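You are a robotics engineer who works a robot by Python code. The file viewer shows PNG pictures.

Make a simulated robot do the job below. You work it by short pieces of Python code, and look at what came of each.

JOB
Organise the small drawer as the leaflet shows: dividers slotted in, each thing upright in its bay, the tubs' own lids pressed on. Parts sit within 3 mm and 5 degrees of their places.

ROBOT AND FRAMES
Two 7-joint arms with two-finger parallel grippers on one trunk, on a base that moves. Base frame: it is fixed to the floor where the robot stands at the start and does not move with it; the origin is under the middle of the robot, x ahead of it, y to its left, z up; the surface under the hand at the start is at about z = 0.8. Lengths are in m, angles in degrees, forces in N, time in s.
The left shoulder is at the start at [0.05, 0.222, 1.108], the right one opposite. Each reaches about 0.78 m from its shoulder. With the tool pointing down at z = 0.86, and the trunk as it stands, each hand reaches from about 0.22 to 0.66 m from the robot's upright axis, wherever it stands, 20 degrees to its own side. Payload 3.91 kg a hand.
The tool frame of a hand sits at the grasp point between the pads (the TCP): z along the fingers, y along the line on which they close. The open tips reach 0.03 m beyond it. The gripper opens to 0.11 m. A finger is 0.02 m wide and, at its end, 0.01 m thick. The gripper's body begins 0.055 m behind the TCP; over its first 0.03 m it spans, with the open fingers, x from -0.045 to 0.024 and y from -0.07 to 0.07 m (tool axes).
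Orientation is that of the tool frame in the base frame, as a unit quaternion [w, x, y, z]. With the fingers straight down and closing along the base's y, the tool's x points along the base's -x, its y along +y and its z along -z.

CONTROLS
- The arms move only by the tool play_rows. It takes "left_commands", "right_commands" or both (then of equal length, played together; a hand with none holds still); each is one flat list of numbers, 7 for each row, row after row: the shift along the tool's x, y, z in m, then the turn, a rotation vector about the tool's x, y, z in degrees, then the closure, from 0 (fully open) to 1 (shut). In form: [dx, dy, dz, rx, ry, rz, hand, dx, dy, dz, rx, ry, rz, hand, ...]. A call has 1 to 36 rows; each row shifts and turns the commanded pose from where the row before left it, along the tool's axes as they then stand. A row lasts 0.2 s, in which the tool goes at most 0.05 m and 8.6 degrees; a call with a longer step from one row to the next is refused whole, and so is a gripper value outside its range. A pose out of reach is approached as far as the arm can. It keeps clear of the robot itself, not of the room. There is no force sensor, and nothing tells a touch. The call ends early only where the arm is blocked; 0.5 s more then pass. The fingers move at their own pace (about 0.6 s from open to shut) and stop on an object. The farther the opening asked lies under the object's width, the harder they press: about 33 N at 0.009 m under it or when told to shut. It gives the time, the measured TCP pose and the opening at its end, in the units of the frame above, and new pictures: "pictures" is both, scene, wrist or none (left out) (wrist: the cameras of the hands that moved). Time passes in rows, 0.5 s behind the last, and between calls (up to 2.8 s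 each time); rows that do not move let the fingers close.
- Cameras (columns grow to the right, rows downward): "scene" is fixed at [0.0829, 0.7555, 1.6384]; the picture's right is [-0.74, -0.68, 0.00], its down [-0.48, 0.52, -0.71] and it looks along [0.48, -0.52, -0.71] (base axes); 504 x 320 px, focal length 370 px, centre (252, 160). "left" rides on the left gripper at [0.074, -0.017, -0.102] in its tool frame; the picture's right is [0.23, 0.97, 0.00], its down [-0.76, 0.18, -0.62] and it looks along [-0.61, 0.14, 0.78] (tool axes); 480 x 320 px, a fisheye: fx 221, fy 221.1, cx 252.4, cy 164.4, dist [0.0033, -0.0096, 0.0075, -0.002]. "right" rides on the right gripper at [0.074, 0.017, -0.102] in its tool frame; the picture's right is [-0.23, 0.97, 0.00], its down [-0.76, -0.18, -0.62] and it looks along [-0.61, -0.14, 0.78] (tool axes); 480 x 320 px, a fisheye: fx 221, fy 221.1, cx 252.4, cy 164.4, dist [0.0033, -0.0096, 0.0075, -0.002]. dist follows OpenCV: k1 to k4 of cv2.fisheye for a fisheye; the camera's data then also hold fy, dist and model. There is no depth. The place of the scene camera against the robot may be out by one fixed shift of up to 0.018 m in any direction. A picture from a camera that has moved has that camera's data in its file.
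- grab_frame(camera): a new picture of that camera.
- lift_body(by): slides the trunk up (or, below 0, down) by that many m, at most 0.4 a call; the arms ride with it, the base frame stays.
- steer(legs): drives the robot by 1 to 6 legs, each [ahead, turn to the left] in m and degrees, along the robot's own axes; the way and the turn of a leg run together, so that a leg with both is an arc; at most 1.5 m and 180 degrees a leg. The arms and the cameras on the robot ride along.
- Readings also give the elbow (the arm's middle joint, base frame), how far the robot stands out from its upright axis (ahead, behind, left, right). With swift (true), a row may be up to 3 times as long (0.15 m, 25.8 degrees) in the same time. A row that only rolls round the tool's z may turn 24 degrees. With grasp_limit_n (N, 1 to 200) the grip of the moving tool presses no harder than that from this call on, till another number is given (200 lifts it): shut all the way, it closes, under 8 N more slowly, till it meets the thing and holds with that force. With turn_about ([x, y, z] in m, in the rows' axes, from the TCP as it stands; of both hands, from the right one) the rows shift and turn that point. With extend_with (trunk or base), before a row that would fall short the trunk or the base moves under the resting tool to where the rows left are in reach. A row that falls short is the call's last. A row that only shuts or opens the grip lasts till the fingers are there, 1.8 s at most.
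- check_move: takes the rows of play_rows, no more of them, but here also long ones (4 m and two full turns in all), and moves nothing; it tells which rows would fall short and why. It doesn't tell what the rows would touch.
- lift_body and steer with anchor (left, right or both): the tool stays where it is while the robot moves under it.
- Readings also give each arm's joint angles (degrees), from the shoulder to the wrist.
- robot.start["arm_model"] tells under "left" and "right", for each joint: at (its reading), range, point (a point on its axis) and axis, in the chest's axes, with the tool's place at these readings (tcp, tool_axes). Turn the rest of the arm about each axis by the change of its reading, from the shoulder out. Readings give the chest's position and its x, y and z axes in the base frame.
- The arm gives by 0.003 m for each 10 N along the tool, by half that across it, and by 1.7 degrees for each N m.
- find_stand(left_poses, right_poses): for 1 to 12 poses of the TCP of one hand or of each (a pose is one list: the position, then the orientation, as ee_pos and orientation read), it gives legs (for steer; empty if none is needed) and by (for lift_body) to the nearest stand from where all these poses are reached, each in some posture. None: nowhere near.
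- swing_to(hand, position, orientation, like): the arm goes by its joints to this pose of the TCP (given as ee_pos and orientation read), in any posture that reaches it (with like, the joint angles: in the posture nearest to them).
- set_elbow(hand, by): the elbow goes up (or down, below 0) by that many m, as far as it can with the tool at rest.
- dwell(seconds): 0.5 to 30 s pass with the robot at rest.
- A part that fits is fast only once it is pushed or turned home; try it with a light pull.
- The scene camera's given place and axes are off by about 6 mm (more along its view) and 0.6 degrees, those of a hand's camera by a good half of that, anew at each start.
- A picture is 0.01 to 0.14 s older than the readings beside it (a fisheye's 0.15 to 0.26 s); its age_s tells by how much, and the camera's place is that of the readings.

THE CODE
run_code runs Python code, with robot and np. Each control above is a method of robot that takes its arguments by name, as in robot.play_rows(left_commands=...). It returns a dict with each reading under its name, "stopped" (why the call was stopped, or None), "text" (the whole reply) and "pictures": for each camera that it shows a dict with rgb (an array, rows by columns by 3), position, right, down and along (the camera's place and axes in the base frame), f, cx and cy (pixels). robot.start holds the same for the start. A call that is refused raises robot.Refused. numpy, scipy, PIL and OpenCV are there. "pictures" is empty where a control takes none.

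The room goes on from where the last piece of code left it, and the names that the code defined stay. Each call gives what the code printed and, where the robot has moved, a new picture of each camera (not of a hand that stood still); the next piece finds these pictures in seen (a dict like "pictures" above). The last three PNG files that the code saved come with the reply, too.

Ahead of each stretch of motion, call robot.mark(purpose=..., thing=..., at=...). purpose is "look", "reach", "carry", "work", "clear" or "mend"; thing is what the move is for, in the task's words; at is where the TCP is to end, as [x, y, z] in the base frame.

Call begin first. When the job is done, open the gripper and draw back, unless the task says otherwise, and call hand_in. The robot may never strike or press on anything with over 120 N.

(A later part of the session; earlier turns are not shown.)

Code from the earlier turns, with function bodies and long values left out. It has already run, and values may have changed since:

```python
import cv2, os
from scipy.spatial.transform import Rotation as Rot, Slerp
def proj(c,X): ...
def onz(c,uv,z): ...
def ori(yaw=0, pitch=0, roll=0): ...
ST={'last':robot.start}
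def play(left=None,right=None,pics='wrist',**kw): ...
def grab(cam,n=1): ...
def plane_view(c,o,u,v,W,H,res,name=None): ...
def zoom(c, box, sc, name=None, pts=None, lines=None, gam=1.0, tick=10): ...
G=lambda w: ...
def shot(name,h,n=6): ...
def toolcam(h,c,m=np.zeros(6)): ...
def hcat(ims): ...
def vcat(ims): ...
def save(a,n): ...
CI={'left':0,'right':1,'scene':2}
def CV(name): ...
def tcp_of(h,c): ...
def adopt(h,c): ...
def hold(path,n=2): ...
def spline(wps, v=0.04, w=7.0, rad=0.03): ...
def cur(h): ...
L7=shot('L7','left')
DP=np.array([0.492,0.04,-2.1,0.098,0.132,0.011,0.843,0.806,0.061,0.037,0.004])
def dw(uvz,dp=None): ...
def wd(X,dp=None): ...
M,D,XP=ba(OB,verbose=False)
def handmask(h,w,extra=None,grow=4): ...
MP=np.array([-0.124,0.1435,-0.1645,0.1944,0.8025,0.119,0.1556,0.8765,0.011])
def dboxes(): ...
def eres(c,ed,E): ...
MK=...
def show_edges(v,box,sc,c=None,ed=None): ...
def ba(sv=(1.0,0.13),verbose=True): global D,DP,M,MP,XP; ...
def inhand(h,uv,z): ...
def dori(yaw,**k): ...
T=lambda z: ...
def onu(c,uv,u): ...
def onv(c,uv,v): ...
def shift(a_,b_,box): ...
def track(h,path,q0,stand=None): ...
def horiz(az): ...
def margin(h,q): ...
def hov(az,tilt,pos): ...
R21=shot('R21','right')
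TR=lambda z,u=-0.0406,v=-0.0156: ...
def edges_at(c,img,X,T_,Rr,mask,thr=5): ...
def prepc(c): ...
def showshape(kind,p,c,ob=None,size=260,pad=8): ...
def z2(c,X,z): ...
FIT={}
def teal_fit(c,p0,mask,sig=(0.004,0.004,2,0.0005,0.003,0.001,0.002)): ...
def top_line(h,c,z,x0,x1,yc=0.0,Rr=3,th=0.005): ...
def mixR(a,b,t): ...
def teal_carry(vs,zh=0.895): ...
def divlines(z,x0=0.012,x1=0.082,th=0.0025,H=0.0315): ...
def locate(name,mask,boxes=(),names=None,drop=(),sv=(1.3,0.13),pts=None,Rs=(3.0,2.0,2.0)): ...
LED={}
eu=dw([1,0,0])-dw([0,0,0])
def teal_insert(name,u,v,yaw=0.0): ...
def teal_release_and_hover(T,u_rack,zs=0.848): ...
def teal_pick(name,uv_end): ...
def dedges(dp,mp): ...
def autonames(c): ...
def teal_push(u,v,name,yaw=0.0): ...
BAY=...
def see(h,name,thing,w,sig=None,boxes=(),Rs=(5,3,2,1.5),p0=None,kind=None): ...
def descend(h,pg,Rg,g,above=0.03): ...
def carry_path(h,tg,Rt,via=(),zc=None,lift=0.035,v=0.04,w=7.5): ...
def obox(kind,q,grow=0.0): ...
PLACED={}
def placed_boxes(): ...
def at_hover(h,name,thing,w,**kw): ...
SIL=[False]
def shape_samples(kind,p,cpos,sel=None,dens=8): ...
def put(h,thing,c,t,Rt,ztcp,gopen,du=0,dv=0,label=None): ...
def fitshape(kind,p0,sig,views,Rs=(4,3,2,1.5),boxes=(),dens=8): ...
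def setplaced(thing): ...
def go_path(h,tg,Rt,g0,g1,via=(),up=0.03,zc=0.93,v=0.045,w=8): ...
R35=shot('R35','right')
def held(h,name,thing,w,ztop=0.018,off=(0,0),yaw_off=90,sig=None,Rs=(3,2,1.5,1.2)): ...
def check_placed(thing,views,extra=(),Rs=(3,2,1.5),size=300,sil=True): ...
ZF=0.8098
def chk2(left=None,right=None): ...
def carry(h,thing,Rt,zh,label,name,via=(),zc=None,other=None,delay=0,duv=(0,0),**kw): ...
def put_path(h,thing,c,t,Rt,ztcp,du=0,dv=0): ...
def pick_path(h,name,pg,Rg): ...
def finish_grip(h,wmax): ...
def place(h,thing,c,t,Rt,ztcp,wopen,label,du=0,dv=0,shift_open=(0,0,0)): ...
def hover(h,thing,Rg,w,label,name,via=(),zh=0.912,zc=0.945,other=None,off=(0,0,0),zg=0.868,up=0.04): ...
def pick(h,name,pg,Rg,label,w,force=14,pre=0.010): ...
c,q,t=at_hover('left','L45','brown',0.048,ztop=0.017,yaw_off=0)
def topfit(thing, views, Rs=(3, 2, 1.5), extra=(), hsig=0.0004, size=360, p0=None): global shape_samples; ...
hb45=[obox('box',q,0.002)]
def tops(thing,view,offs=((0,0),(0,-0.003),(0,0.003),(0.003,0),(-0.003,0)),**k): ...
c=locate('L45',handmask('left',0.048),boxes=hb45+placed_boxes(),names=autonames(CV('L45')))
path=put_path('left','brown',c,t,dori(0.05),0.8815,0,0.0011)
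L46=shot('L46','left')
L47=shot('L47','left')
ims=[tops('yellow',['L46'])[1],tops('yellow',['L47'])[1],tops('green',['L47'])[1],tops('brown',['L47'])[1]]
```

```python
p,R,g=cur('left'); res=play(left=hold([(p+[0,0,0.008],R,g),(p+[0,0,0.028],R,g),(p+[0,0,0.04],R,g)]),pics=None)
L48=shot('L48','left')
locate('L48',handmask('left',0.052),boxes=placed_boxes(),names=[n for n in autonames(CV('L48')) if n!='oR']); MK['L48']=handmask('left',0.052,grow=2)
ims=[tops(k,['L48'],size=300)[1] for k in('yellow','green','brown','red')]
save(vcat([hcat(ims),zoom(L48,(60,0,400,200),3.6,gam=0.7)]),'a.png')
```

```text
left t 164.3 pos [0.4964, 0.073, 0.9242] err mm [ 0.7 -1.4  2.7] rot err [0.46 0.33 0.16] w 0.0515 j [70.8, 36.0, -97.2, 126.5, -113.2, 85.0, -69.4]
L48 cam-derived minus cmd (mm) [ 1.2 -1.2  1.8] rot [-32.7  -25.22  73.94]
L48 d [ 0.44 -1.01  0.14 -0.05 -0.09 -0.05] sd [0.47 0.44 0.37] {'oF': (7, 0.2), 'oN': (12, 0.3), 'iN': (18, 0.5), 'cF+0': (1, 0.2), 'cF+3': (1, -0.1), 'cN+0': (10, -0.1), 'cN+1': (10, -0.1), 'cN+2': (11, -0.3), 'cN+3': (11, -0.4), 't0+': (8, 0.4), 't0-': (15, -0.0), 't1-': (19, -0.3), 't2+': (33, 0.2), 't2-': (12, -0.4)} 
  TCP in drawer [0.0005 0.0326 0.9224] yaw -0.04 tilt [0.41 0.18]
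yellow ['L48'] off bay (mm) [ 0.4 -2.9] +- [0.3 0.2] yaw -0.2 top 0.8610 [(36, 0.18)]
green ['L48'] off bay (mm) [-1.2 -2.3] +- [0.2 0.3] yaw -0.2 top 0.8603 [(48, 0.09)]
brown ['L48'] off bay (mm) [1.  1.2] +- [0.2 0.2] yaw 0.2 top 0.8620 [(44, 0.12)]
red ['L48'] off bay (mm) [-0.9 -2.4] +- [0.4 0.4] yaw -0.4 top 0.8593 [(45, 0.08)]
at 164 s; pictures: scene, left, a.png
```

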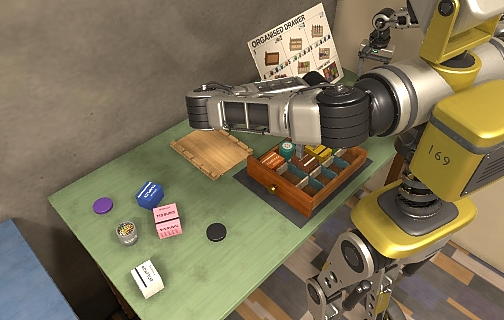

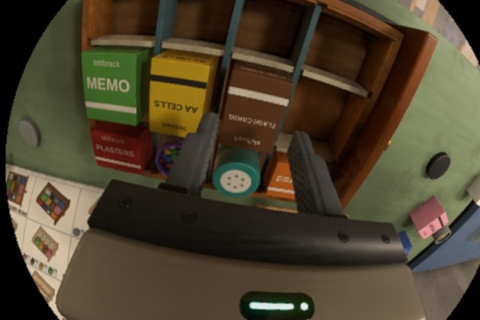

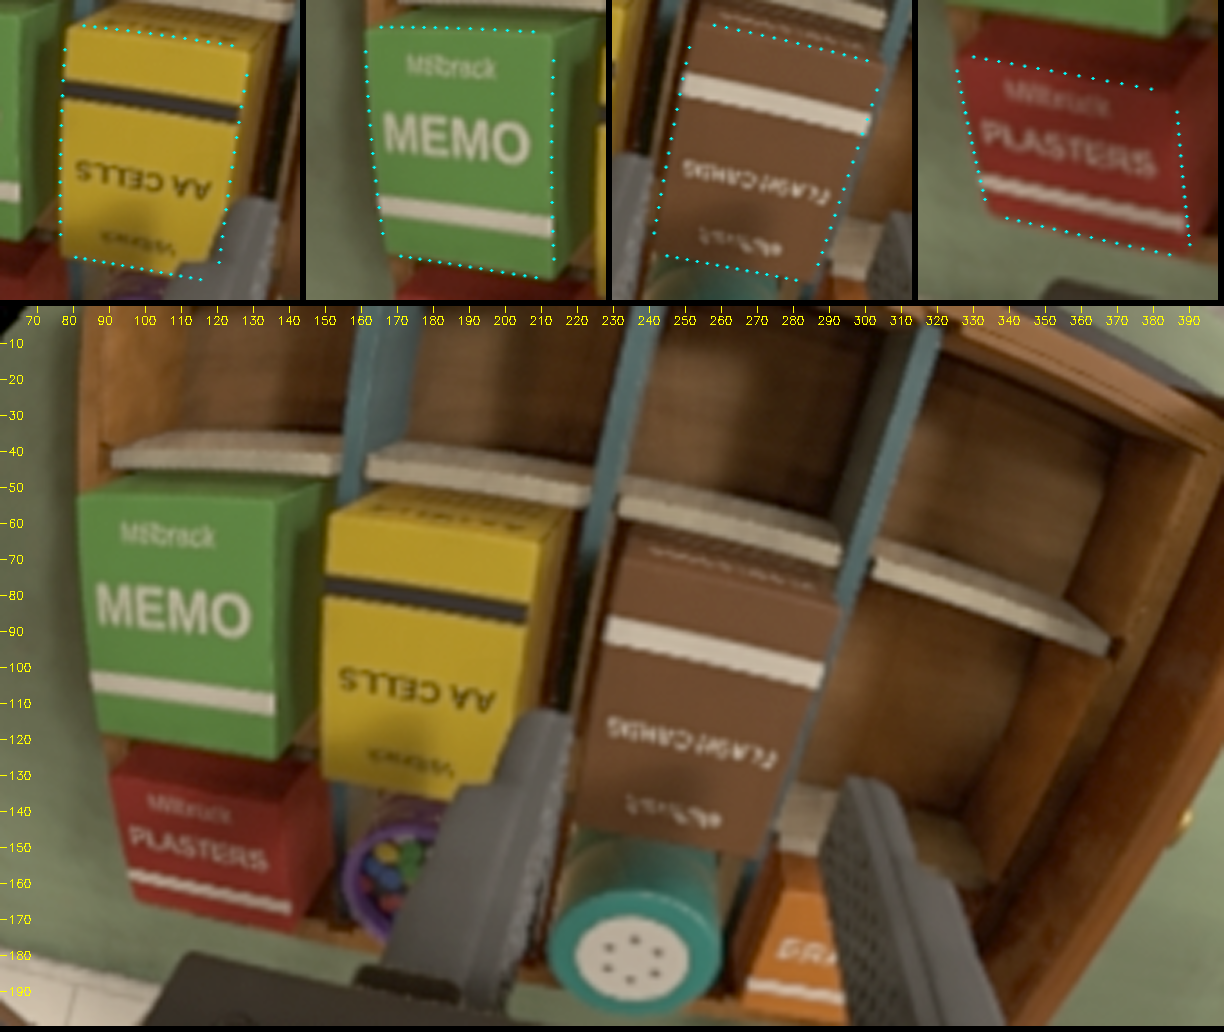

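```python
adopt('left',CV('L48')); Y0=dori(0); W=lambda u,v,z,g=1.0,R=None:(dw([u,v,z]),Y0 if R is None else R,g)
robot.mark(purpose='mend',thing='yellow box',at=list(dw([0,-0.038,0.89])))
v0=-0.041
path=[W(0,0.01,0.921),W(0,-0.02,0.915),W(0,v0,0.905),W(0,v0,0.897),W(0,v0,0.892),W(0,v0,0.8892),W(0,v0,0.8892)]
res=play(left=path,pics=None); L49=shot('L49','left')
res=play(left=[W(0,v0+0.0017,0.8892),W(0,v0+0.0034,0.8892),W(0,v0+0.0034,0.8892)],pics=None); L50=shot('L50','left')
for v in('L49','L50'):
    locate(v,handmask('left',0.0),boxes=placed_boxes(),names=[n for n in autonames(CV(v))]); MK[v]=handmask('left',0.0,grow=2)
ims=[tops('yellow',[v],size=400)[1] for v in('L49','L50')]; save(hcat(ims),'a.png')
```

```text
adopt: shift [ 0.1 -0.3  0.9] rot [ 0.41  0.18 -0.09]
left t 165.7 pos [0.4934, -0.0013, 0.8931] err mm [ 1.  -2.   3.9] rot err [-0.12 -0.23  0.09] w 0.0 j [67.9, 20.9, -97.9, 111.5, -115.3, 83.5, -68.5]
L49 cam-derived minus cmd (mm) [ 0.1 -1.6  3.4] rot [-32.48 -25.98  73.68]
left t 166.4 pos [0.4946, 0.001, 0.8929] err mm [ 2.  -3.   3.7] rot err [-0.46 -0.11 -0.02] w 0.0 j [67.9, 21.6, -97.9, 112.2, -115.5, 83.2, -68.5]
L50 cam-derived minus cmd (mm) [ 1.9 -2.3  3.3] rot [-32.3  -26.15  73.56]
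L49 d [ 0.97 -0.75  0.67 -0.01 -0.14 -0.03] sd [0.4  0.34 0.33] {'oN': (32, 0.3), 'oR': (35, 0.3), 'iN': (38, 0.6), 'cF+3': (6, -0.2), 'cN+0': (15, -0.2), 'cN+1': (12, -0.2), 'cN+2': (10, -0.2), 'cN+3': (8, -0.3), 't0+': (20, -0.2), 't1+': (13, 0.2), 't1-': (12, -0.4), 't2+': (13, 0.3), 't2-': (12, -0.4)} 
  TCP in drawer [ 0.0002 -0.0423  0.8918] yaw -0.16 tilt [-0.25 -0.2 ]
L50 d [-0.23 -2.54 -0.53  0.05 -0.26 -0.01] sd [0.44 0.35 0.35] {'oN': (32, 0.1), 'oR': (35, 0.5), 'iN': (38, 0.4), 'cF+3': (6, -0.2), 'cN+0': (15, -0.1), 'cN+1': (12, -0.1), 'cN+2': (10, -0.2), 'cN+3': (8, -0.4), 't0-': (23, 0.0), 't1+': (13, 0.3), 't1-': (14, -0.2), 't2+': (12, 0.3), 't2-': (11, -0.4)} 
  TCP in drawer [ 0.0002 -0.0419  0.8914] yaw -0.22 tilt [-0.6  -0.19]
yellow ['L49'] off bay (mm) [ 1.2 -2.6] +- [0.3 0.2] yaw -0.0 top 0.8609 [(25, 0.18)]
yellow ['L50'] off bay (mm) [ 1.1 -2.4] +- [0.3 0.2] yaw -0.1 top 0.8609 [(25, 0.15)]
at 166 s; pictures: scene, left, a.png
```

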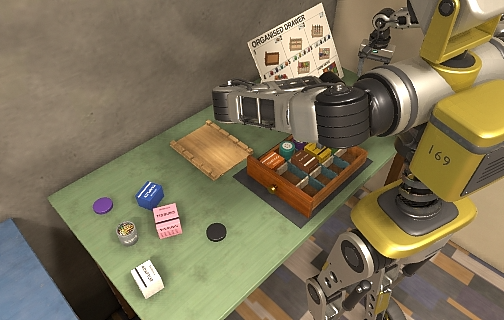

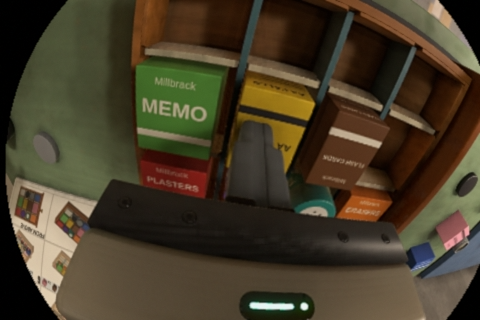

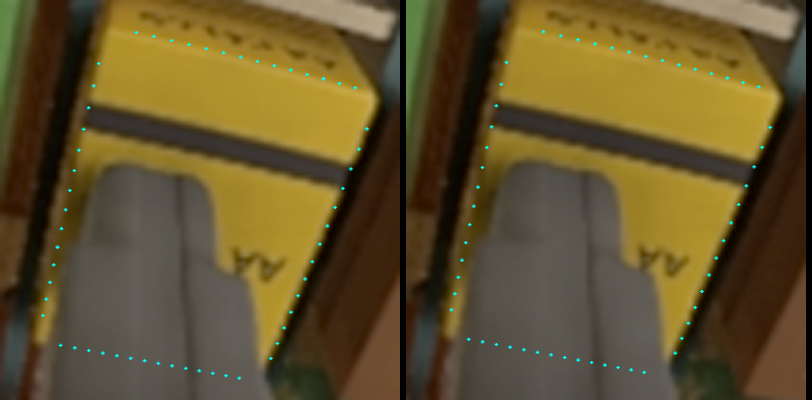

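```python
S=grab('scene',4); save(cv2.resize(S['rgb'],None,fx=2.5,fy=2.5,interpolation=cv2.INTER_CUBIC),'s.png')
shot('L51','left'); save(zoom(CV('L51'),(0,0,480,320),2.6,gam=0.7,tick=20),'a.png')
save(zoom(CV('R41'),(0,0,480,320),2.2,gam=0.7,tick=20),'b.png')
print(ST['last']['text'])
```

```text
L51 cam-derived minus cmd (mm) [ 1.9 -2.3  3.3] rot [-32.3  -26.15  73.56]
t: 166.4
left_ee_pos: [0.4946, 0.001, 0.8929]
left_orientation: [0.001, 0.02, 1.0, -0.004]
left_width: 0.0
left_joint angles: [67.9, 21.6, -97.9, 112.2, -115.5, 83.2, -68.5]
left_elbow: [0.5903, 0.2678, 1.124]
right_ee_pos: [0.5642, -0.4079, 0.9165]
right_orientation: [0.002, 0.61, 0.793, -0.001]
right_width: 0.0698
right_joint angles: [84.1, 46.7, -106.0, 71.1, -87.5, 69.4, -100.5]
right_elbow: [0.2951, -0.4092, 1.2064]
left joints allow a turn about the tool's z of: [110.0, -270.0]
trunk travel left (down, up): [-0.475, 0.007]
robot x, y, heading: [0.1944, 0.0808, -20.1]
stands out: [0.58, 0.293, 0.37, 0.491]
chest position: [0.1902, 0.0839, 1.2321]
chest axes: [[0.9389, -0.3442, 0.0002], [0.3442, 0.9389, 0.0001], [-0.0003, -0.0001, 1.0]]
at 166 s; pictures: s.png, a.png, b.png
```

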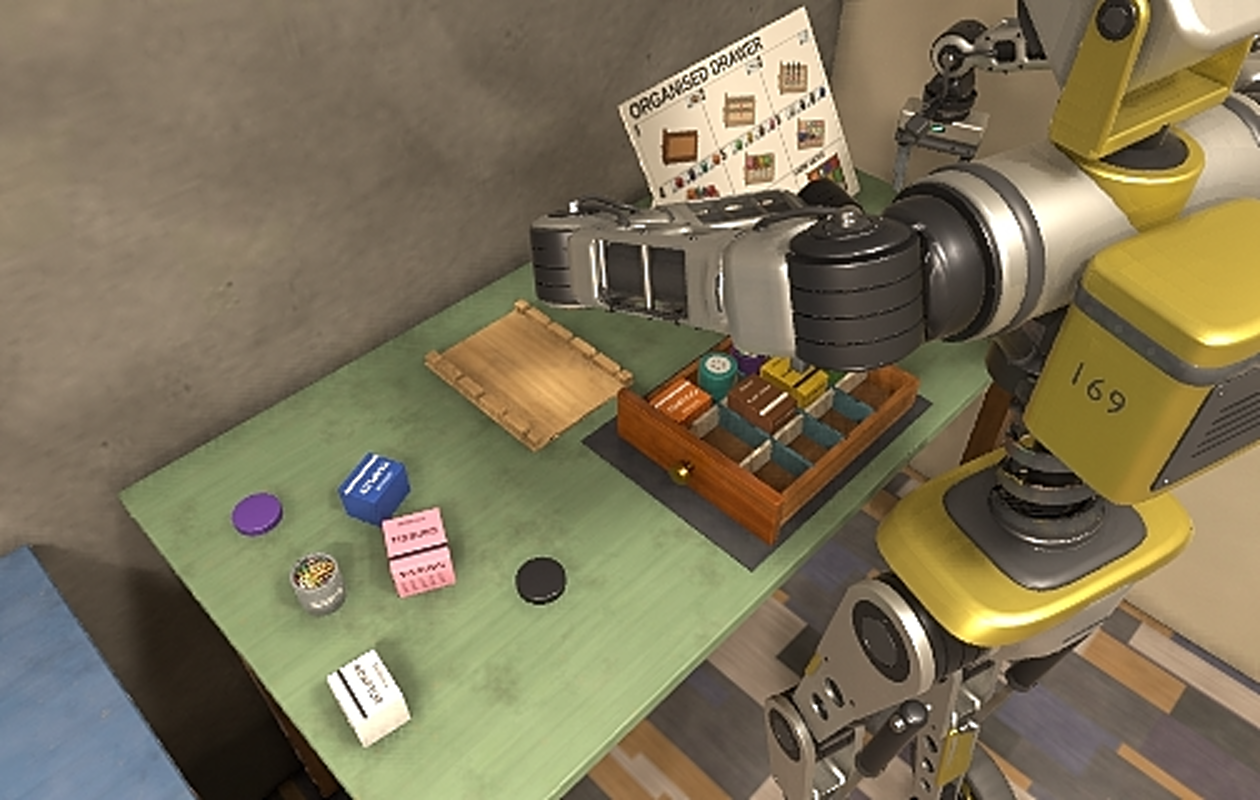

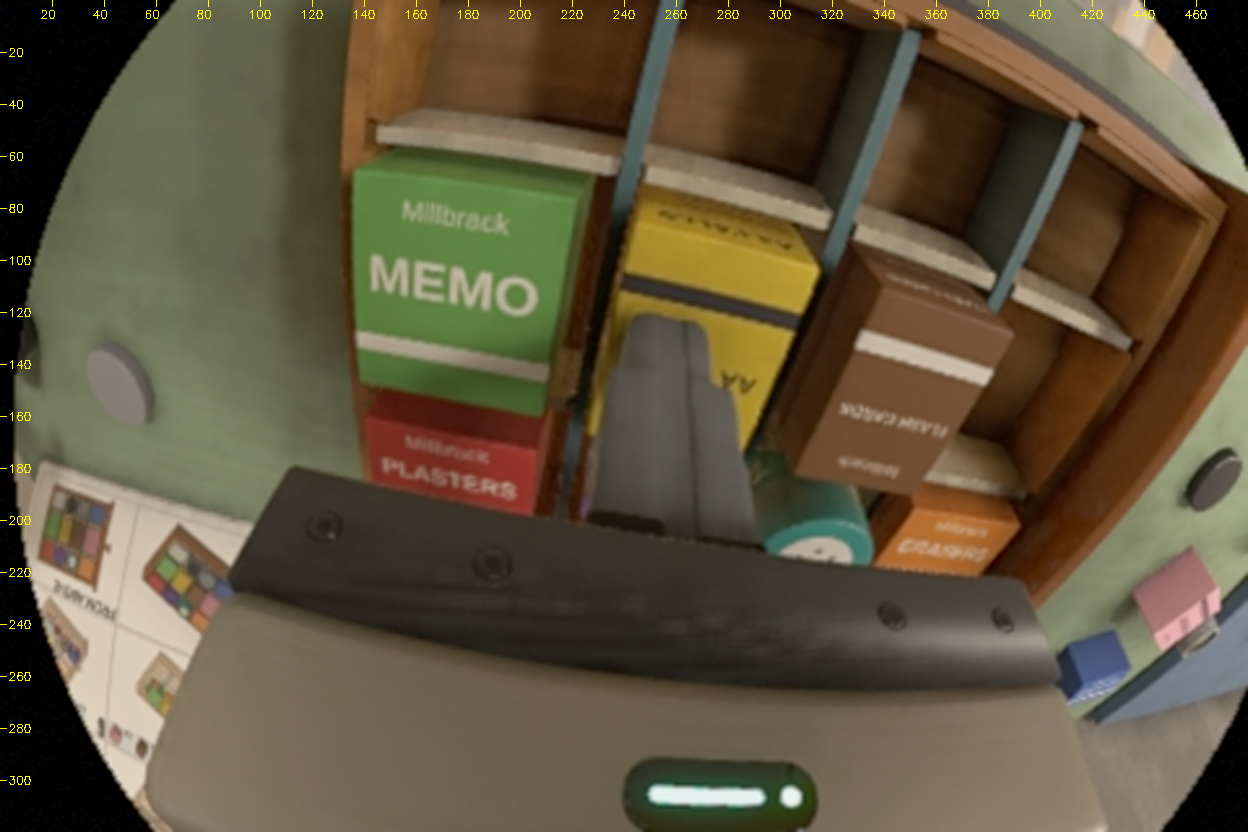

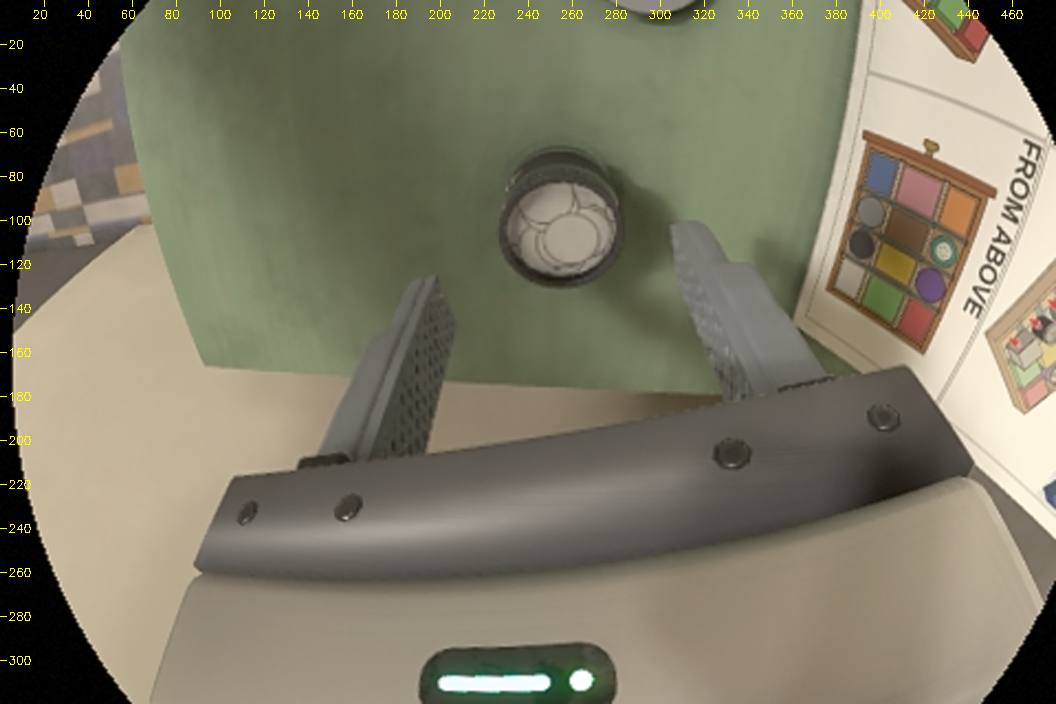

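```python
robot.mark(purpose='mend',thing='yellow box',at=list(W(0,-0.0368,0.8902)[0]))
r_=play(left=hold([W(0,-0.0368,0.8902)],1),pics=None); shot('L52','left')
c=locate('L52',handmask('left',0.0),boxes=placed_boxes(),names=autonames(CV('L52')),drop=('oR',))
ims=[tops(k,['L52'])[1] for k in('yellow','green','brown')]
save(hcat(ims),'a.png')
```

```text
left t 166.9 pos [0.4946, 0.0028, 0.8941] err mm [ 2.  -2.   3.9] rot err [-0.23 -0.11  0.09] w 0.0 j [67.9, 21.8, -97.9, 112.4, -115.5, 83.3, -68.5]
L52 cam-derived minus cmd (mm) [ 0.5 -1.6  2.3] rot [-32.31 -26.01  73.53]
L52 d [-0.12 -1.57  1.29  0.02 -0.14  0.05] sd [0.4  0.38 0.39] {'oN': (32, 0.0), 'iN': (37, 0.3), 'cF+3': (7, 0.1), 'cN+0': (15, -0.0), 'cN+1': (13, -0.0), 'cN+2': (10, -0.1), 'cN+3': (8, -0.3), 't0-': (30, -0.1), 't1+': (13, 0.3), 't1-': (14, -0.2), 't2+': (12, 0.3), 't2-': (11, -0.4)} 
  TCP in drawer [ 0.0005 -0.0394  0.8906] yaw -0.11 tilt [-0.39 -0.11]
yellow ['L52'] off bay (mm) [ 1.1 -0.2] +- [0.3 0.3] yaw -0.2 top 0.8609 [(24, 0.15)]
green ['L52'] off bay (mm) [-1.4 -2.5] +- [0.2 0.2] yaw 0.1 top 0.8602 [(44, 0.07)]
brown ['L52'] off bay (mm) [0.8 2.1] +- [0.3 0.3] yaw 0.1 top 0.8621 [(46, 0.19)]
at 167 s; pictures: scene, a.png
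```

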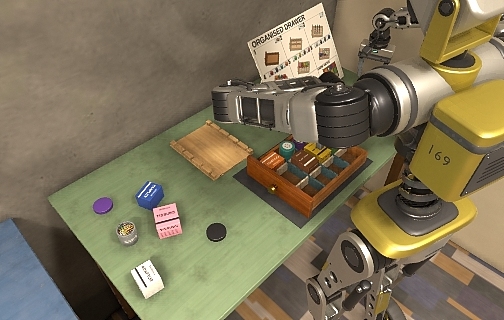

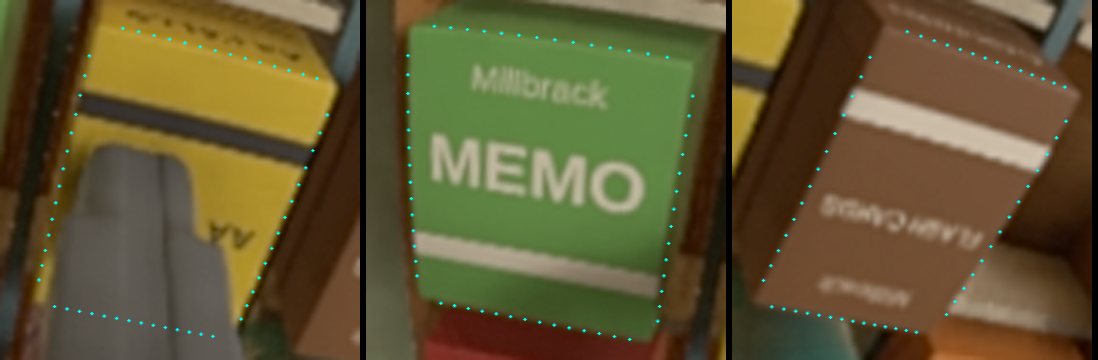

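```python
adopt_=None
R90=dori(90); gw=G(0.0614)
p0=[W(0,-0.0384,0.8915),W(0,-0.0384,0.897)]
path=p0+spline([W(0,-0.0384,0.897),W(0.002,-0.044,0.908,R=dori(8)),W(0.03,-0.135,0.908,R=dori(78)),W(0.0357,-0.147,0.897,R=R90)],v=0.04,w=8)
path=[(a,b,1.0 if i<4 else gw) for i,(a,b,_) in enumerate(path)]+[W(0.0357,-0.147,0.886,gw,R90),W(0.0357,-0.147,0.880,gw,R90)]
print(len(path),chk2(left=path))
robot.mark(purpose='mend',thing='green and red boxes',at=list(W(0.0357,-0.138,0.879)[0]))
r_=play(left=hold(path),pics=None); shot('L53','left')
c=locate('L53',handmask('left',0.0614),boxes=placed_boxes(),names=autonames(CV('L53')))
ims=[tops(k,['L53'])[1] for k in('green','red','yellow')]
save(hcat(ims),'a.png')
save(zoom(c,(0,0,480,260),2.6,gam=0.7,pts=np.vstack([o[:,1:3] for o in LED['L53'].values()]),tick=20),'b.png')
```

```text
17 every row is in reach
left t 170.8 pos [0.5247, -0.1083, 0.8813] err mm [ 0.8 -1.6  1.3] rot err [-0.09 -0.24  0.16] w 0.0617 j [60.5, 2.4, -85.9, 82.7, -119.9, 88.7, 7.6]
L53 cam-derived minus cmd (mm) [ 0.7 -0.9  1.1] rot [-32.23 -25.85  73.57]
L53 d [ 0.01 -0.27  0.34 -0.01  0.05  0.04] sd [0.59 1.07 0.92] {'oF': (2, -1.0), 'oN': (7, -0.3), 'iN': (5, -0.1), 'cF-0': (9, 0.7)} 
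  TCP in drawer [ 0.0368 -0.1479  0.8806] yaw 90.02 tilt [-0.05 -0.21]
Traceback (most recent call last):
  File "code112", line 11, in <module>
    ims=[tops(k,['L53'])[1] for k in('green','red','yellow')]
         ~~~~^^^^^^^^^^^
  File "code100", line 8, in tops
    n,m=eval(b.getvalue()[b.getvalue().rindex('[('):])[0]; sc=m*30/(n+1)
                          ~~~~~~~~~~~~~~~~~~~^^^^^^
ValueError: substring not found
at 171 s; pictures: scene, left
```

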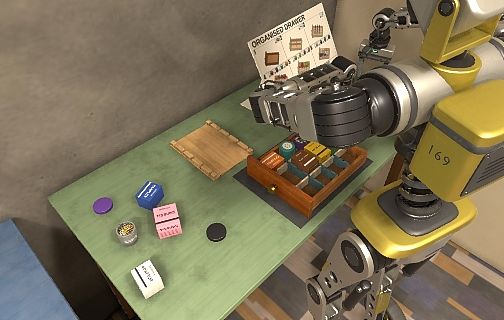

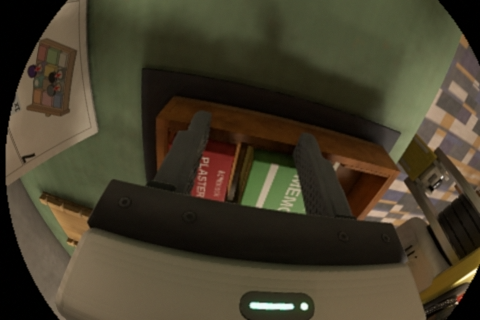

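```python
def rect(q,z=None):
    R=Rot.from_euler('z',q[2],degrees=True); z=q[6]+q[5] if z is None else z
    return [R.apply([sx*q[3]/2,sy*q[4]/2,0])+[q[0],q[1],z] for sx,sy in((1,1),(1,-1),(-1,-1),(-1,1),(1,1))]
def centred(k,du=0,dv=0):
    q=PLACED[k].copy(); q[:2]=dw([BAY[k][0]+du,BAY[k][1]+dv,0])[:2]; return q
c=locate('L53',handmask('left',0.0614,grow=2),boxes=placed_boxes(),names=['oR','iR','bR','oN','oF','iN','cF-0','cN+0'])
a_,b_,t_=DP[3:6]
L=[rect(centred('green',-0.0013,-0.0024)),rect(centred('red',-0.0008,-0.0028)),[dw([-a_-t_,-b_-t_,0.846]),dw([a_+t_,-b_-t_,0.846])],[dw([-a_,-b_,0.846]),dw([a_,-b_,0.846])]]
save(vcat([zoom(c,(140,80,420,230),4.2,gam=0.55,lines=L),zoom(c,(140,80,420,230),4.2,gam=0.55,pts=np.vstack([o[:,1:3] for o in LED['L53'].values()]))]),'a.png')
print(dedges(DP,MP).keys())
```

```text
L53 d [ 0.01  0.01  0.58 -0.    0.07 -0.1 ] sd [0.54 0.41 0.56] {'oF': (3, -0.9), 'oN': (7, -0.3), 'oR': (31, 0.1), 'bR': (42, -0.0), 'iN': (5, -0.1), 'iR': (19, 0.1), 'cF-0': (10, 0.9)} 
  TCP in drawer [ 0.0367 -0.1476  0.8805] yaw 90.15 tilt [-0.04 -0.28]
dict_keys(['matF', 'matN', 'matL', 'matR', 'oF', 'oN', 'oR', 'bF', 'bN', 'bR', 'iF', 'iN', 'iR', 'iL', 'pL', 'pB', 'gN0', 'gF0', 'gN1', 'gF1', 'gN2', 'gF2', 'gLN', 'gLF', 'cF+0', 'cF-0', 'cF+1', 'cF-1', 'cF+2', 'cF-2', 'cF+3', 'cF-3', 'cN+0', 'cN-0', 'cN+1', 'cN-1', 'cN+2', 'cN-2', 'cN+3', 'cN-3', 't0+', 't0-', 't1+', 't1-', 't2+', 't2-'])
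at 171 s; pictures: a.png
```

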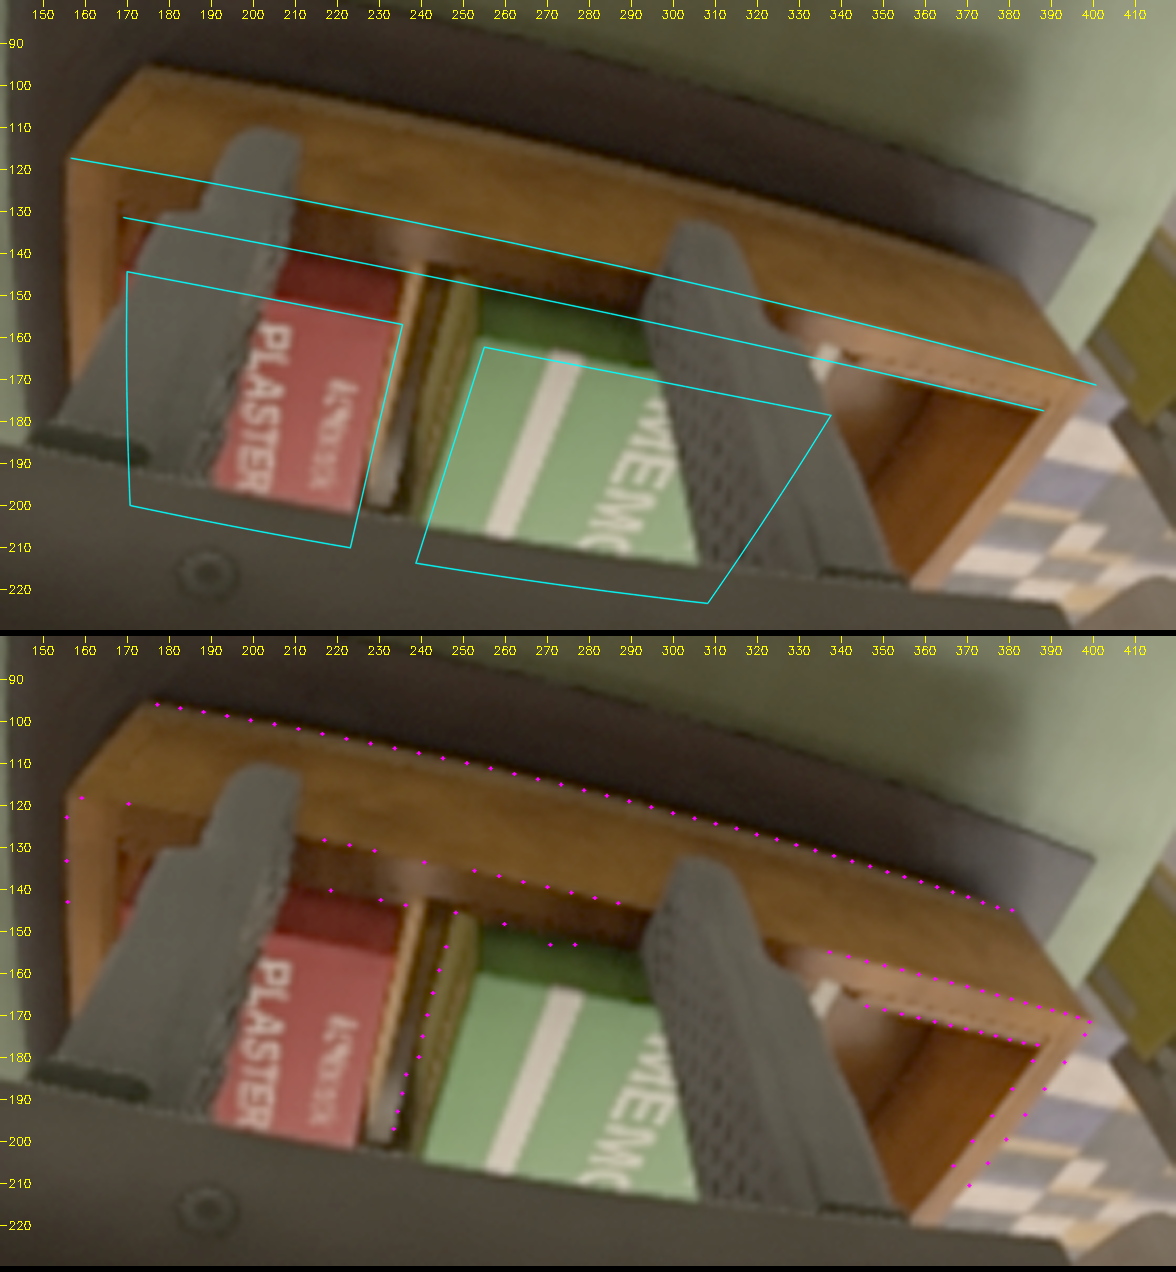

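```python
robot.mark(purpose='mend',thing='green and red boxes',at=list(W(0.0352,-0.1372,0.8795)[0]))
r_=play(left=hold([W(0.0352,-0.1415,0.8795,gw,R90),W(0.0352,-0.1388,0.8795,gw,R90),W(0.0352,-0.1372,0.8795,gw,R90)],1),pics=None); shot('L54','left')
c=locate('L54',handmask('left',0.0614,grow=2),boxes=placed_boxes(),names=['oR','iR','bR','oN','oF','iN','cF-0','cN+0'])
L=[rect(centred('green',-0.0013,0)),rect(centred('red',-0.0008,0)),[dw([-a_-t_,-b_-t_,0.846]),dw([a_+t_,-b_-t_,0.846])],[dw([-a_,-b_,0.846]),dw([a_,-b_,0.846])]]
save(vcat([zoom(c,(140,70,420,220),4.2,gam=0.55,lines=L),zoom(c,(140,70,420,220),4.2,gam=0.55,pts=np.vstack([o[:,1:3] for o in LED['L54'].values()]))]),'a.png')
```

```text
left t 171.7 pos [0.5251, -0.0985, 0.882] err mm [ 1.3 -1.6  2.5] rot err [-0.17 -0.16  0.16] w 0.0617 j [60.3, 4.3, -86.1, 85.3, -120.0, 88.8, 8.3]
L54 cam-derived minus cmd (mm) [ 1.  -0.6  2.4] rot [-32.18 -25.71  73.41]
L54 d [ 0.18 -2.04  1.03  0.03  0.04  0.03] sd [0.51 0.42 0.52] {'oF': (4, -0.9), 'oN': (8, -0.3), 'oR': (37, 0.2), 'bR': (43, -0.0), 'iN': (6, -0.0), 'iR': (23, -0.0), 'cF-0': (10, 0.9)} 
  TCP in drawer [ 0.0365 -0.1391  0.8795] yaw 90.21 tilt [-0.19 -0.23]
at 172 s; pictures: scene, left, a.png
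```

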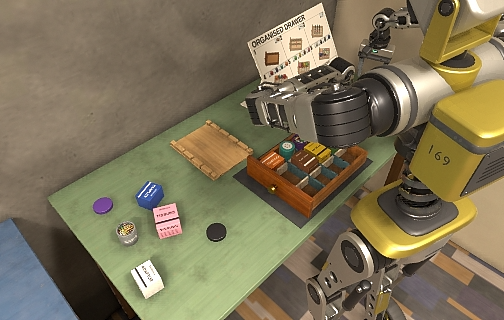

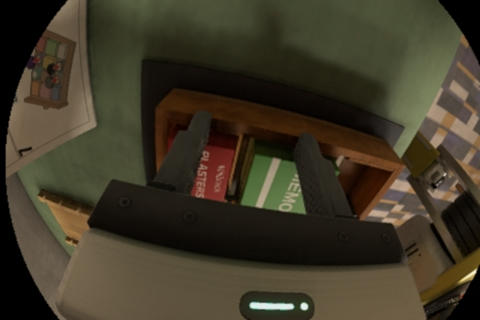

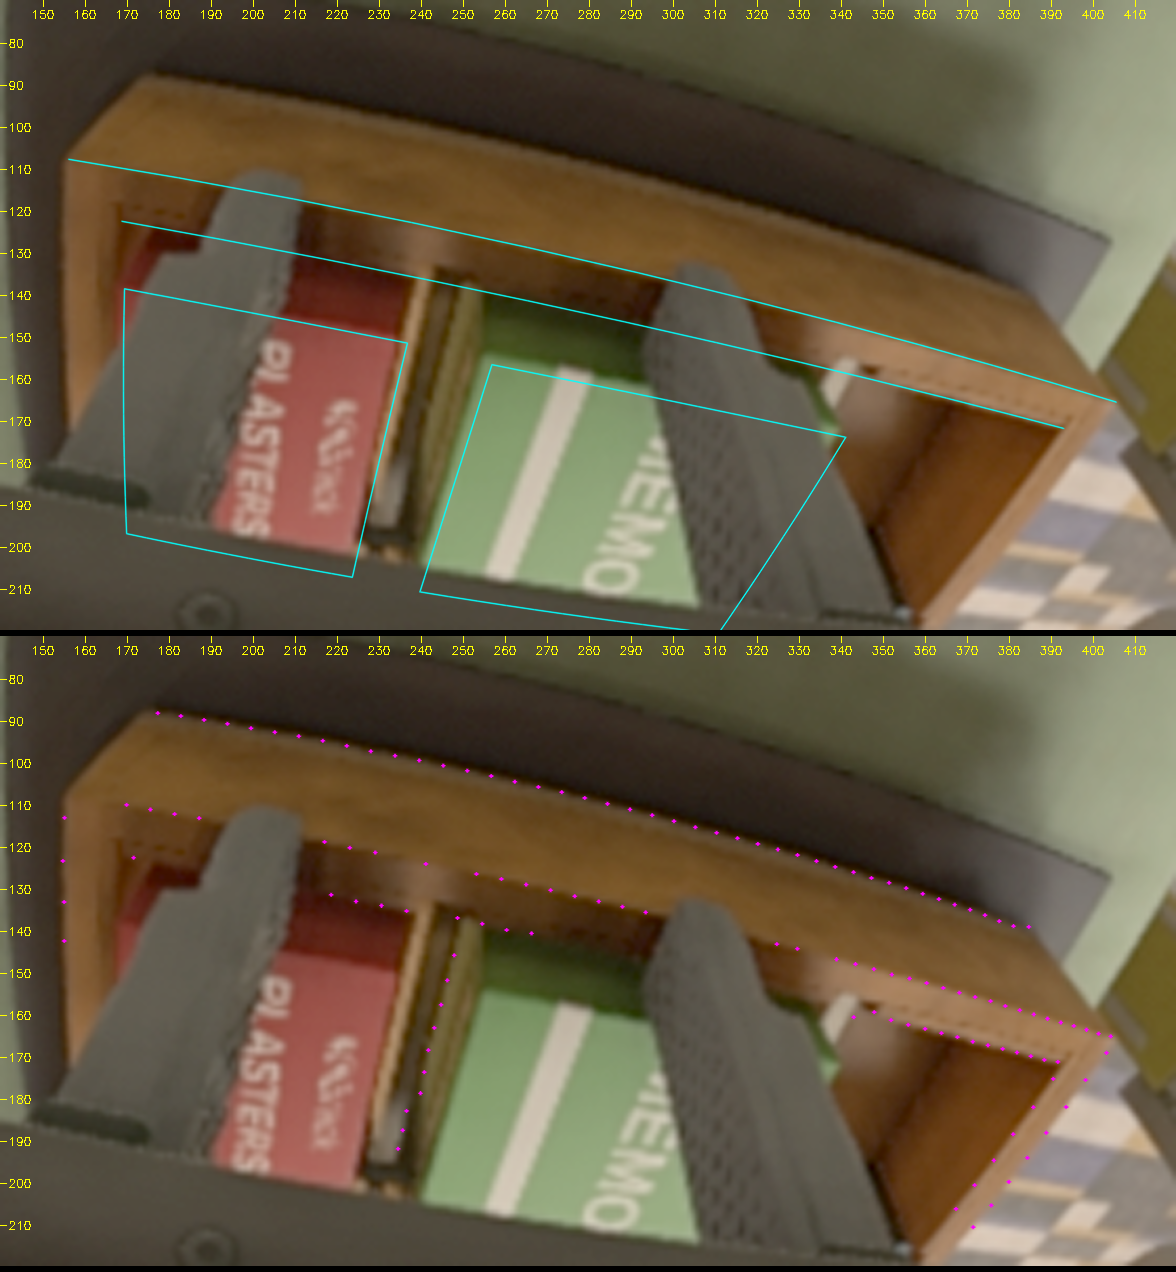

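```python
def edge_v(name,u0,u1,v,z,Rr=4):
    c=CV(name); us=np.linspace(u0,u1,10); X=np.array([dw([u,v,z]) for u in us]); T_=np.tile(eu,(10,1))
    idx,o=edges_at(c,prepc(c),X,T_,Rr,MK[name]); Q=np.array([wd(x) for x in onz(c,o[:,:2],z)]); return len(idx),(Q[:,1]*1000).round(1)
for n in('L53','L54'):
    print(n,'green',edge_v(n,0.008,0.03,-0.13,0.8603)); print(n,'red',edge_v(n,0.051,0.068,-0.13,0.859))
    print(n,'wall outer',edge_v(n,0.01,0.062,-0.1429,0.846,3))
c=CV('L54'); print(proj(c,[dw([0.02,-0.13,0.86]),dw([0.02,-0.129,0.86]),dw([0.02,-0.13,0.861])]))
```

```text
L53 green (10, array([-132. , -131.9, -131.8, -132.1, -132.3, -132.2, -131.9, -131.8, -131.8, -131.8]))
L53 red (9, array([-130.7, -131. , -131.2, -131.1, -130.9, -130.9, -131. , -131. , -131.1]))
L53 wall outer (10, array([-142.7, -142.6, -142.5, -142.8, -142.9, -142.6, -142.5, -142.3, -142.7, -142.7]))
L54 green (9, array([-129.8, -129.6, -129.8, -130. , -130.1, -129.6, -129.8, -129.6, -129.6]))
L54 red (8, array([-128.5, -128.7, -128.6, -128.6, -128.7, -128.7, -128.7, -128.5]))
L54 wall outer (10, array([-142.6, -142.5, -142.4, -142.7, -142.8, -142.5, -142.6, -142.4, -142.4, -142.7]))
[[274.7976 157.1215]
 [274.3761 158.2396]
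 [274.9077 157.9818]]
at 172 s; pictures: none, as the robot has not moved
```

```python
robot.mark(purpose='mend',thing='green and red boxes',at=list(W(0.0352,-0.136,0.8795)[0]))
r_=play(left=[W(0.0352,-0.136,0.8795,gw,R90)],pics=None); shot('L55','left')
c=locate('L55',handmask('left',0.0614,grow=2),boxes=placed_boxes(),names=['oR','iR','bR','oN','oF','iN','cF-0','cN+0'])
n='L55'; print(n,'green',edge_v(n,0.008,0.03,-0.129,0.8603)); print(n,'red',edge_v(n,0.051,0.068,-0.128,0.859)); print(n,'wall outer',edge_v(n,0.01,0.062,-0.1429,0.846,3))
FIT['pink'][3:5]=[0.0677,0.0597]; f=FIT['pink']; RP=ori(f[2]+90); gp=G(0.088)
hvp=np.array([f[0],f[1],0.914])
path=[W(0.0352,-0.139,0.882,gw,R90),W(0.0352,-0.14,0.897,gw,R90)]
sp=spline([path[-1],W(0.035,-0.12,0.925,gw,R90),(np.array([0.555,0.10,0.94]),ori(80),gw),(np.array([0.60,0.28,0.94]),ori(71),gw),(hvp+[-0.004,-0.015,0.012],ori(62),gw),(hvp,RP,gw)],v=0.045,w=8)
path+=[(a,b,gw if i<3 else gp) for i,(a,b,_) in enumerate(sp)]
print(len(path),chk2(left=path+[(hvp-[0,0,0.046],RP,gp)]))
```

```text
left t 172.2 pos [0.5249, -0.0964, 0.8818] err mm [ 1.1 -0.7  2.3] rot err [-0.17 -0.16  0.16] w 0.0617 j [60.3, 4.6, -86.1, 85.6, -120.0, 88.9, 8.4]
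L55 cam-derived minus cmd (mm) [ 1.  -0.9  2.6] rot [-32.19 -25.62  73.61]
L55 d [ 0.55 -1.52  1.44  0.02  0.11 -0.08] sd [0.58 0.42 0.54] {'oF': (5, -0.9), 'oN': (8, -0.3), 'oR': (38, 0.3), 'bR': (43, -0.1), 'iN': (6, -0.1), 'iR': (22, 0.0), 'cF-0': (10, 1.1)} 
  TCP in drawer [ 0.0358 -0.1378  0.8797] yaw 90.19 tilt [-0.26 -0.14]
L55 green (9, array([-128.5, -128.3, -128.6, -128.8, -128.7, -128.3, -128.4, -128.2, -128.3]))
L55 red (8, array([-127.3, -127.4, -127.2, -127.3, -127.3, -127.5, -127.3, -127.2]))
L55 wall outer (10, array([-142.5, -142.5, -142.6, -142.6, -142.5, -142.9, -142.6, -142.4, -142.5, -142.8]))
17 every row is in reach
at 172 s; pictures: scene
```

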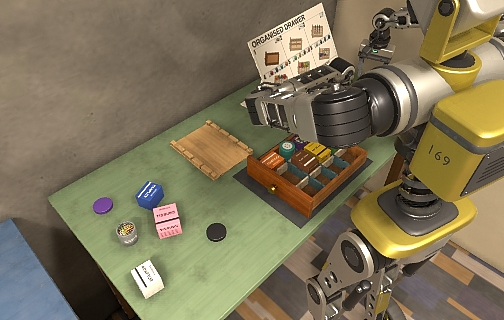

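```python
PLACED['red']=centred('red',-0.0008,0); PLACED['green']=centred('green',-0.0012,0); PLACED['yellow']=centred('yellow',0.001,0)
robot.mark(purpose='reach',thing='pink box',at=[f[0],f[1],0.868])
r_=play(left=hold(path),pics=None); shot('L56','left')
SIL[0]=False; pk_,im=see('left','L56','pink',0.088,sig=[0.004,0.004,2,0.0004,0.0004,0.002,0.0015]); SIL[0]=True
save(hcat([im,zoom(CV('L56'),(0,0,480,260),1.6,gam=0.7,tick=20)]),'a.png')
```

```text
left t 176.1 pos [0.6438, 0.4742, 0.9147] err mm [ 0.3 -0.9  0.7] rot err [-0.22  0.14  0.51] w 0.0877 j [49.5, 97.1, -79.0, 100.2, -90.3, 60.4, -94.3]
L56 cam-derived minus cmd (mm) [ 0.3 -0.   0.8] rot [-32.38 -25.46  73.38]
pink [  0.6461   0.4739 -28.533    0.0676   0.0596   0.047    0.8005] was [  0.6435   0.4751 -28.5083   0.0677   0.0597   0.0465   0.8013] [(84, 0.14)]
at 176 s; pictures: scene, left, a.png
```

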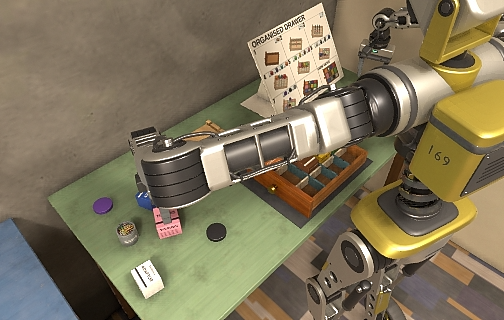

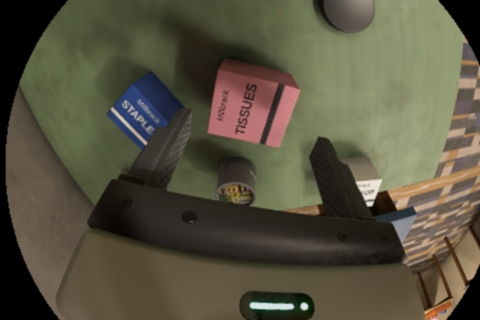

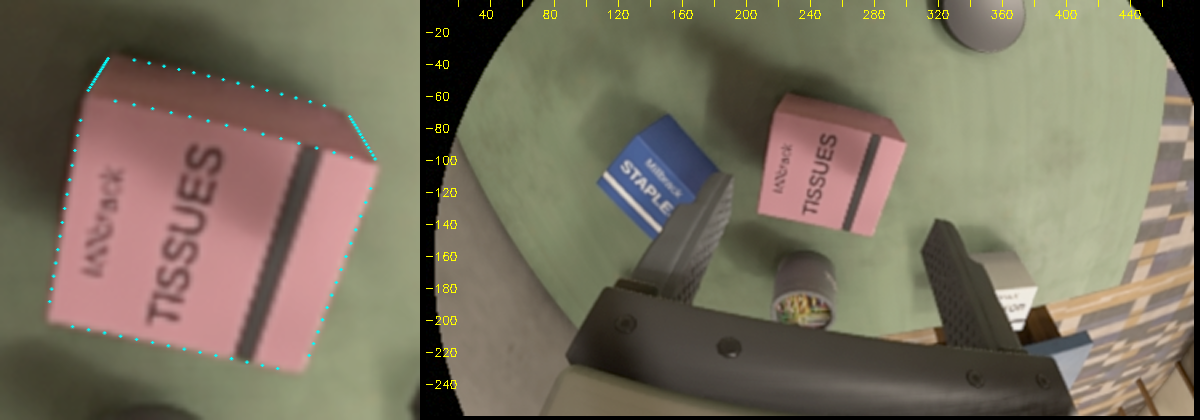

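```python
FIT['pink']=pk_
FIT['blue'][3:5]=[0.0477,0.0597]; FIT['white'][3:5]=[0.0597,0.0477]
SIL[0]=False; pbl_,im1=see('left','L56','blue',0.088,sig=[0.006,0.006,3,0.0003,0.0003,0.003,0.0008]); SIL[0]=True; save(im1,'b.png')
res=pick('left','L56',[pk_[0],pk_[1],pk_[6]+pk_[5]+0.03-0.0095],ori(pk_[2]+90),'pink box',0.0677,force=18)
res=carry('left','pink',dori(90),0.928,'pink box','L57',via=[(0.60,0.36),(0.56,0.255),(0.522,0.142)],zc=0.96,v=0.036)
c,q,t=at_hover('left','L57','pink',0.068,ztop=0.0205,yaw_off=-90)
```

```text
blue [ 0.7513  0.4532 19.6731  0.0477  0.0597  0.0437  0.8014] was [ 0.7473  0.4533 19.8347  0.0477  0.0597  0.0432  0.8013] [(50, 0.08)]
adopt: shift [-0.3 -0.3  0.5] rot [-0.19  0.07  0.34]
left t 177.5 pos [0.6455, 0.4727, 0.8659] err mm [-0.6 -1.2 -2.1] rot err [ 0.23 -0.39 -0.44] w 0.0776 j [45.8, 91.8, -82.0, 95.6, -92.8, 53.7, -93.9]
left t 178.2 pos [0.6454, 0.4728, 0.8658] err mm [-0.7 -1.1 -2.2] rot err [ 0.23 -0.39 -0.44] w 0.0673 j [45.8, 91.8, -82.0, 95.6, -92.8, 53.7, -93.9]
16 every row is in reach
left t 181.9 pos [0.4965, 0.1406, 0.9261] err mm [-1.4  1.1 -1.9] rot err [ 0.08  0.08 -0.16] w 0.067 j [54.0, 51.1, -81.7, 136.2, -119.9, 92.0, 10.5]
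L57 cam-derived minus cmd (mm) [-0.9  1.2 -2. ] rot [-32.51 -25.88  73.81]
pink held: top centre in tool (mm) [ 0.  -0.6 19.2] yaw off 0.23 size [0.0676 0.0596 0.0471] [(55, 0.13)]
L57 d [ 0.98  0.38  0.86 -0.05 -0.03  0.12] sd [0.49 0.4  0.36] {'oF': (22, -0.2), 'oN': (31, -0.1), 'iN': (28, 0.1), 'cF+2': (8, -0.1), 'cF+3': (3, 0.4), 'cN-2': (10, 0.1), 'cN-3': (1, 0.0), 't1+': (6, 0.5), 't1-': (15, -0.4), 't2+': (40, -0.0), 't2-': (15, -0.2)} 
  TCP in drawer [-0.0018  0.1001  0.9258] yaw 89.71 tilt [0.14 0.05]
  top centre in drawer [-0.0012  0.1001  0.9066] bay (0, 0.098)
at 182 s; pictures: scene, left, b.png, a.png
```

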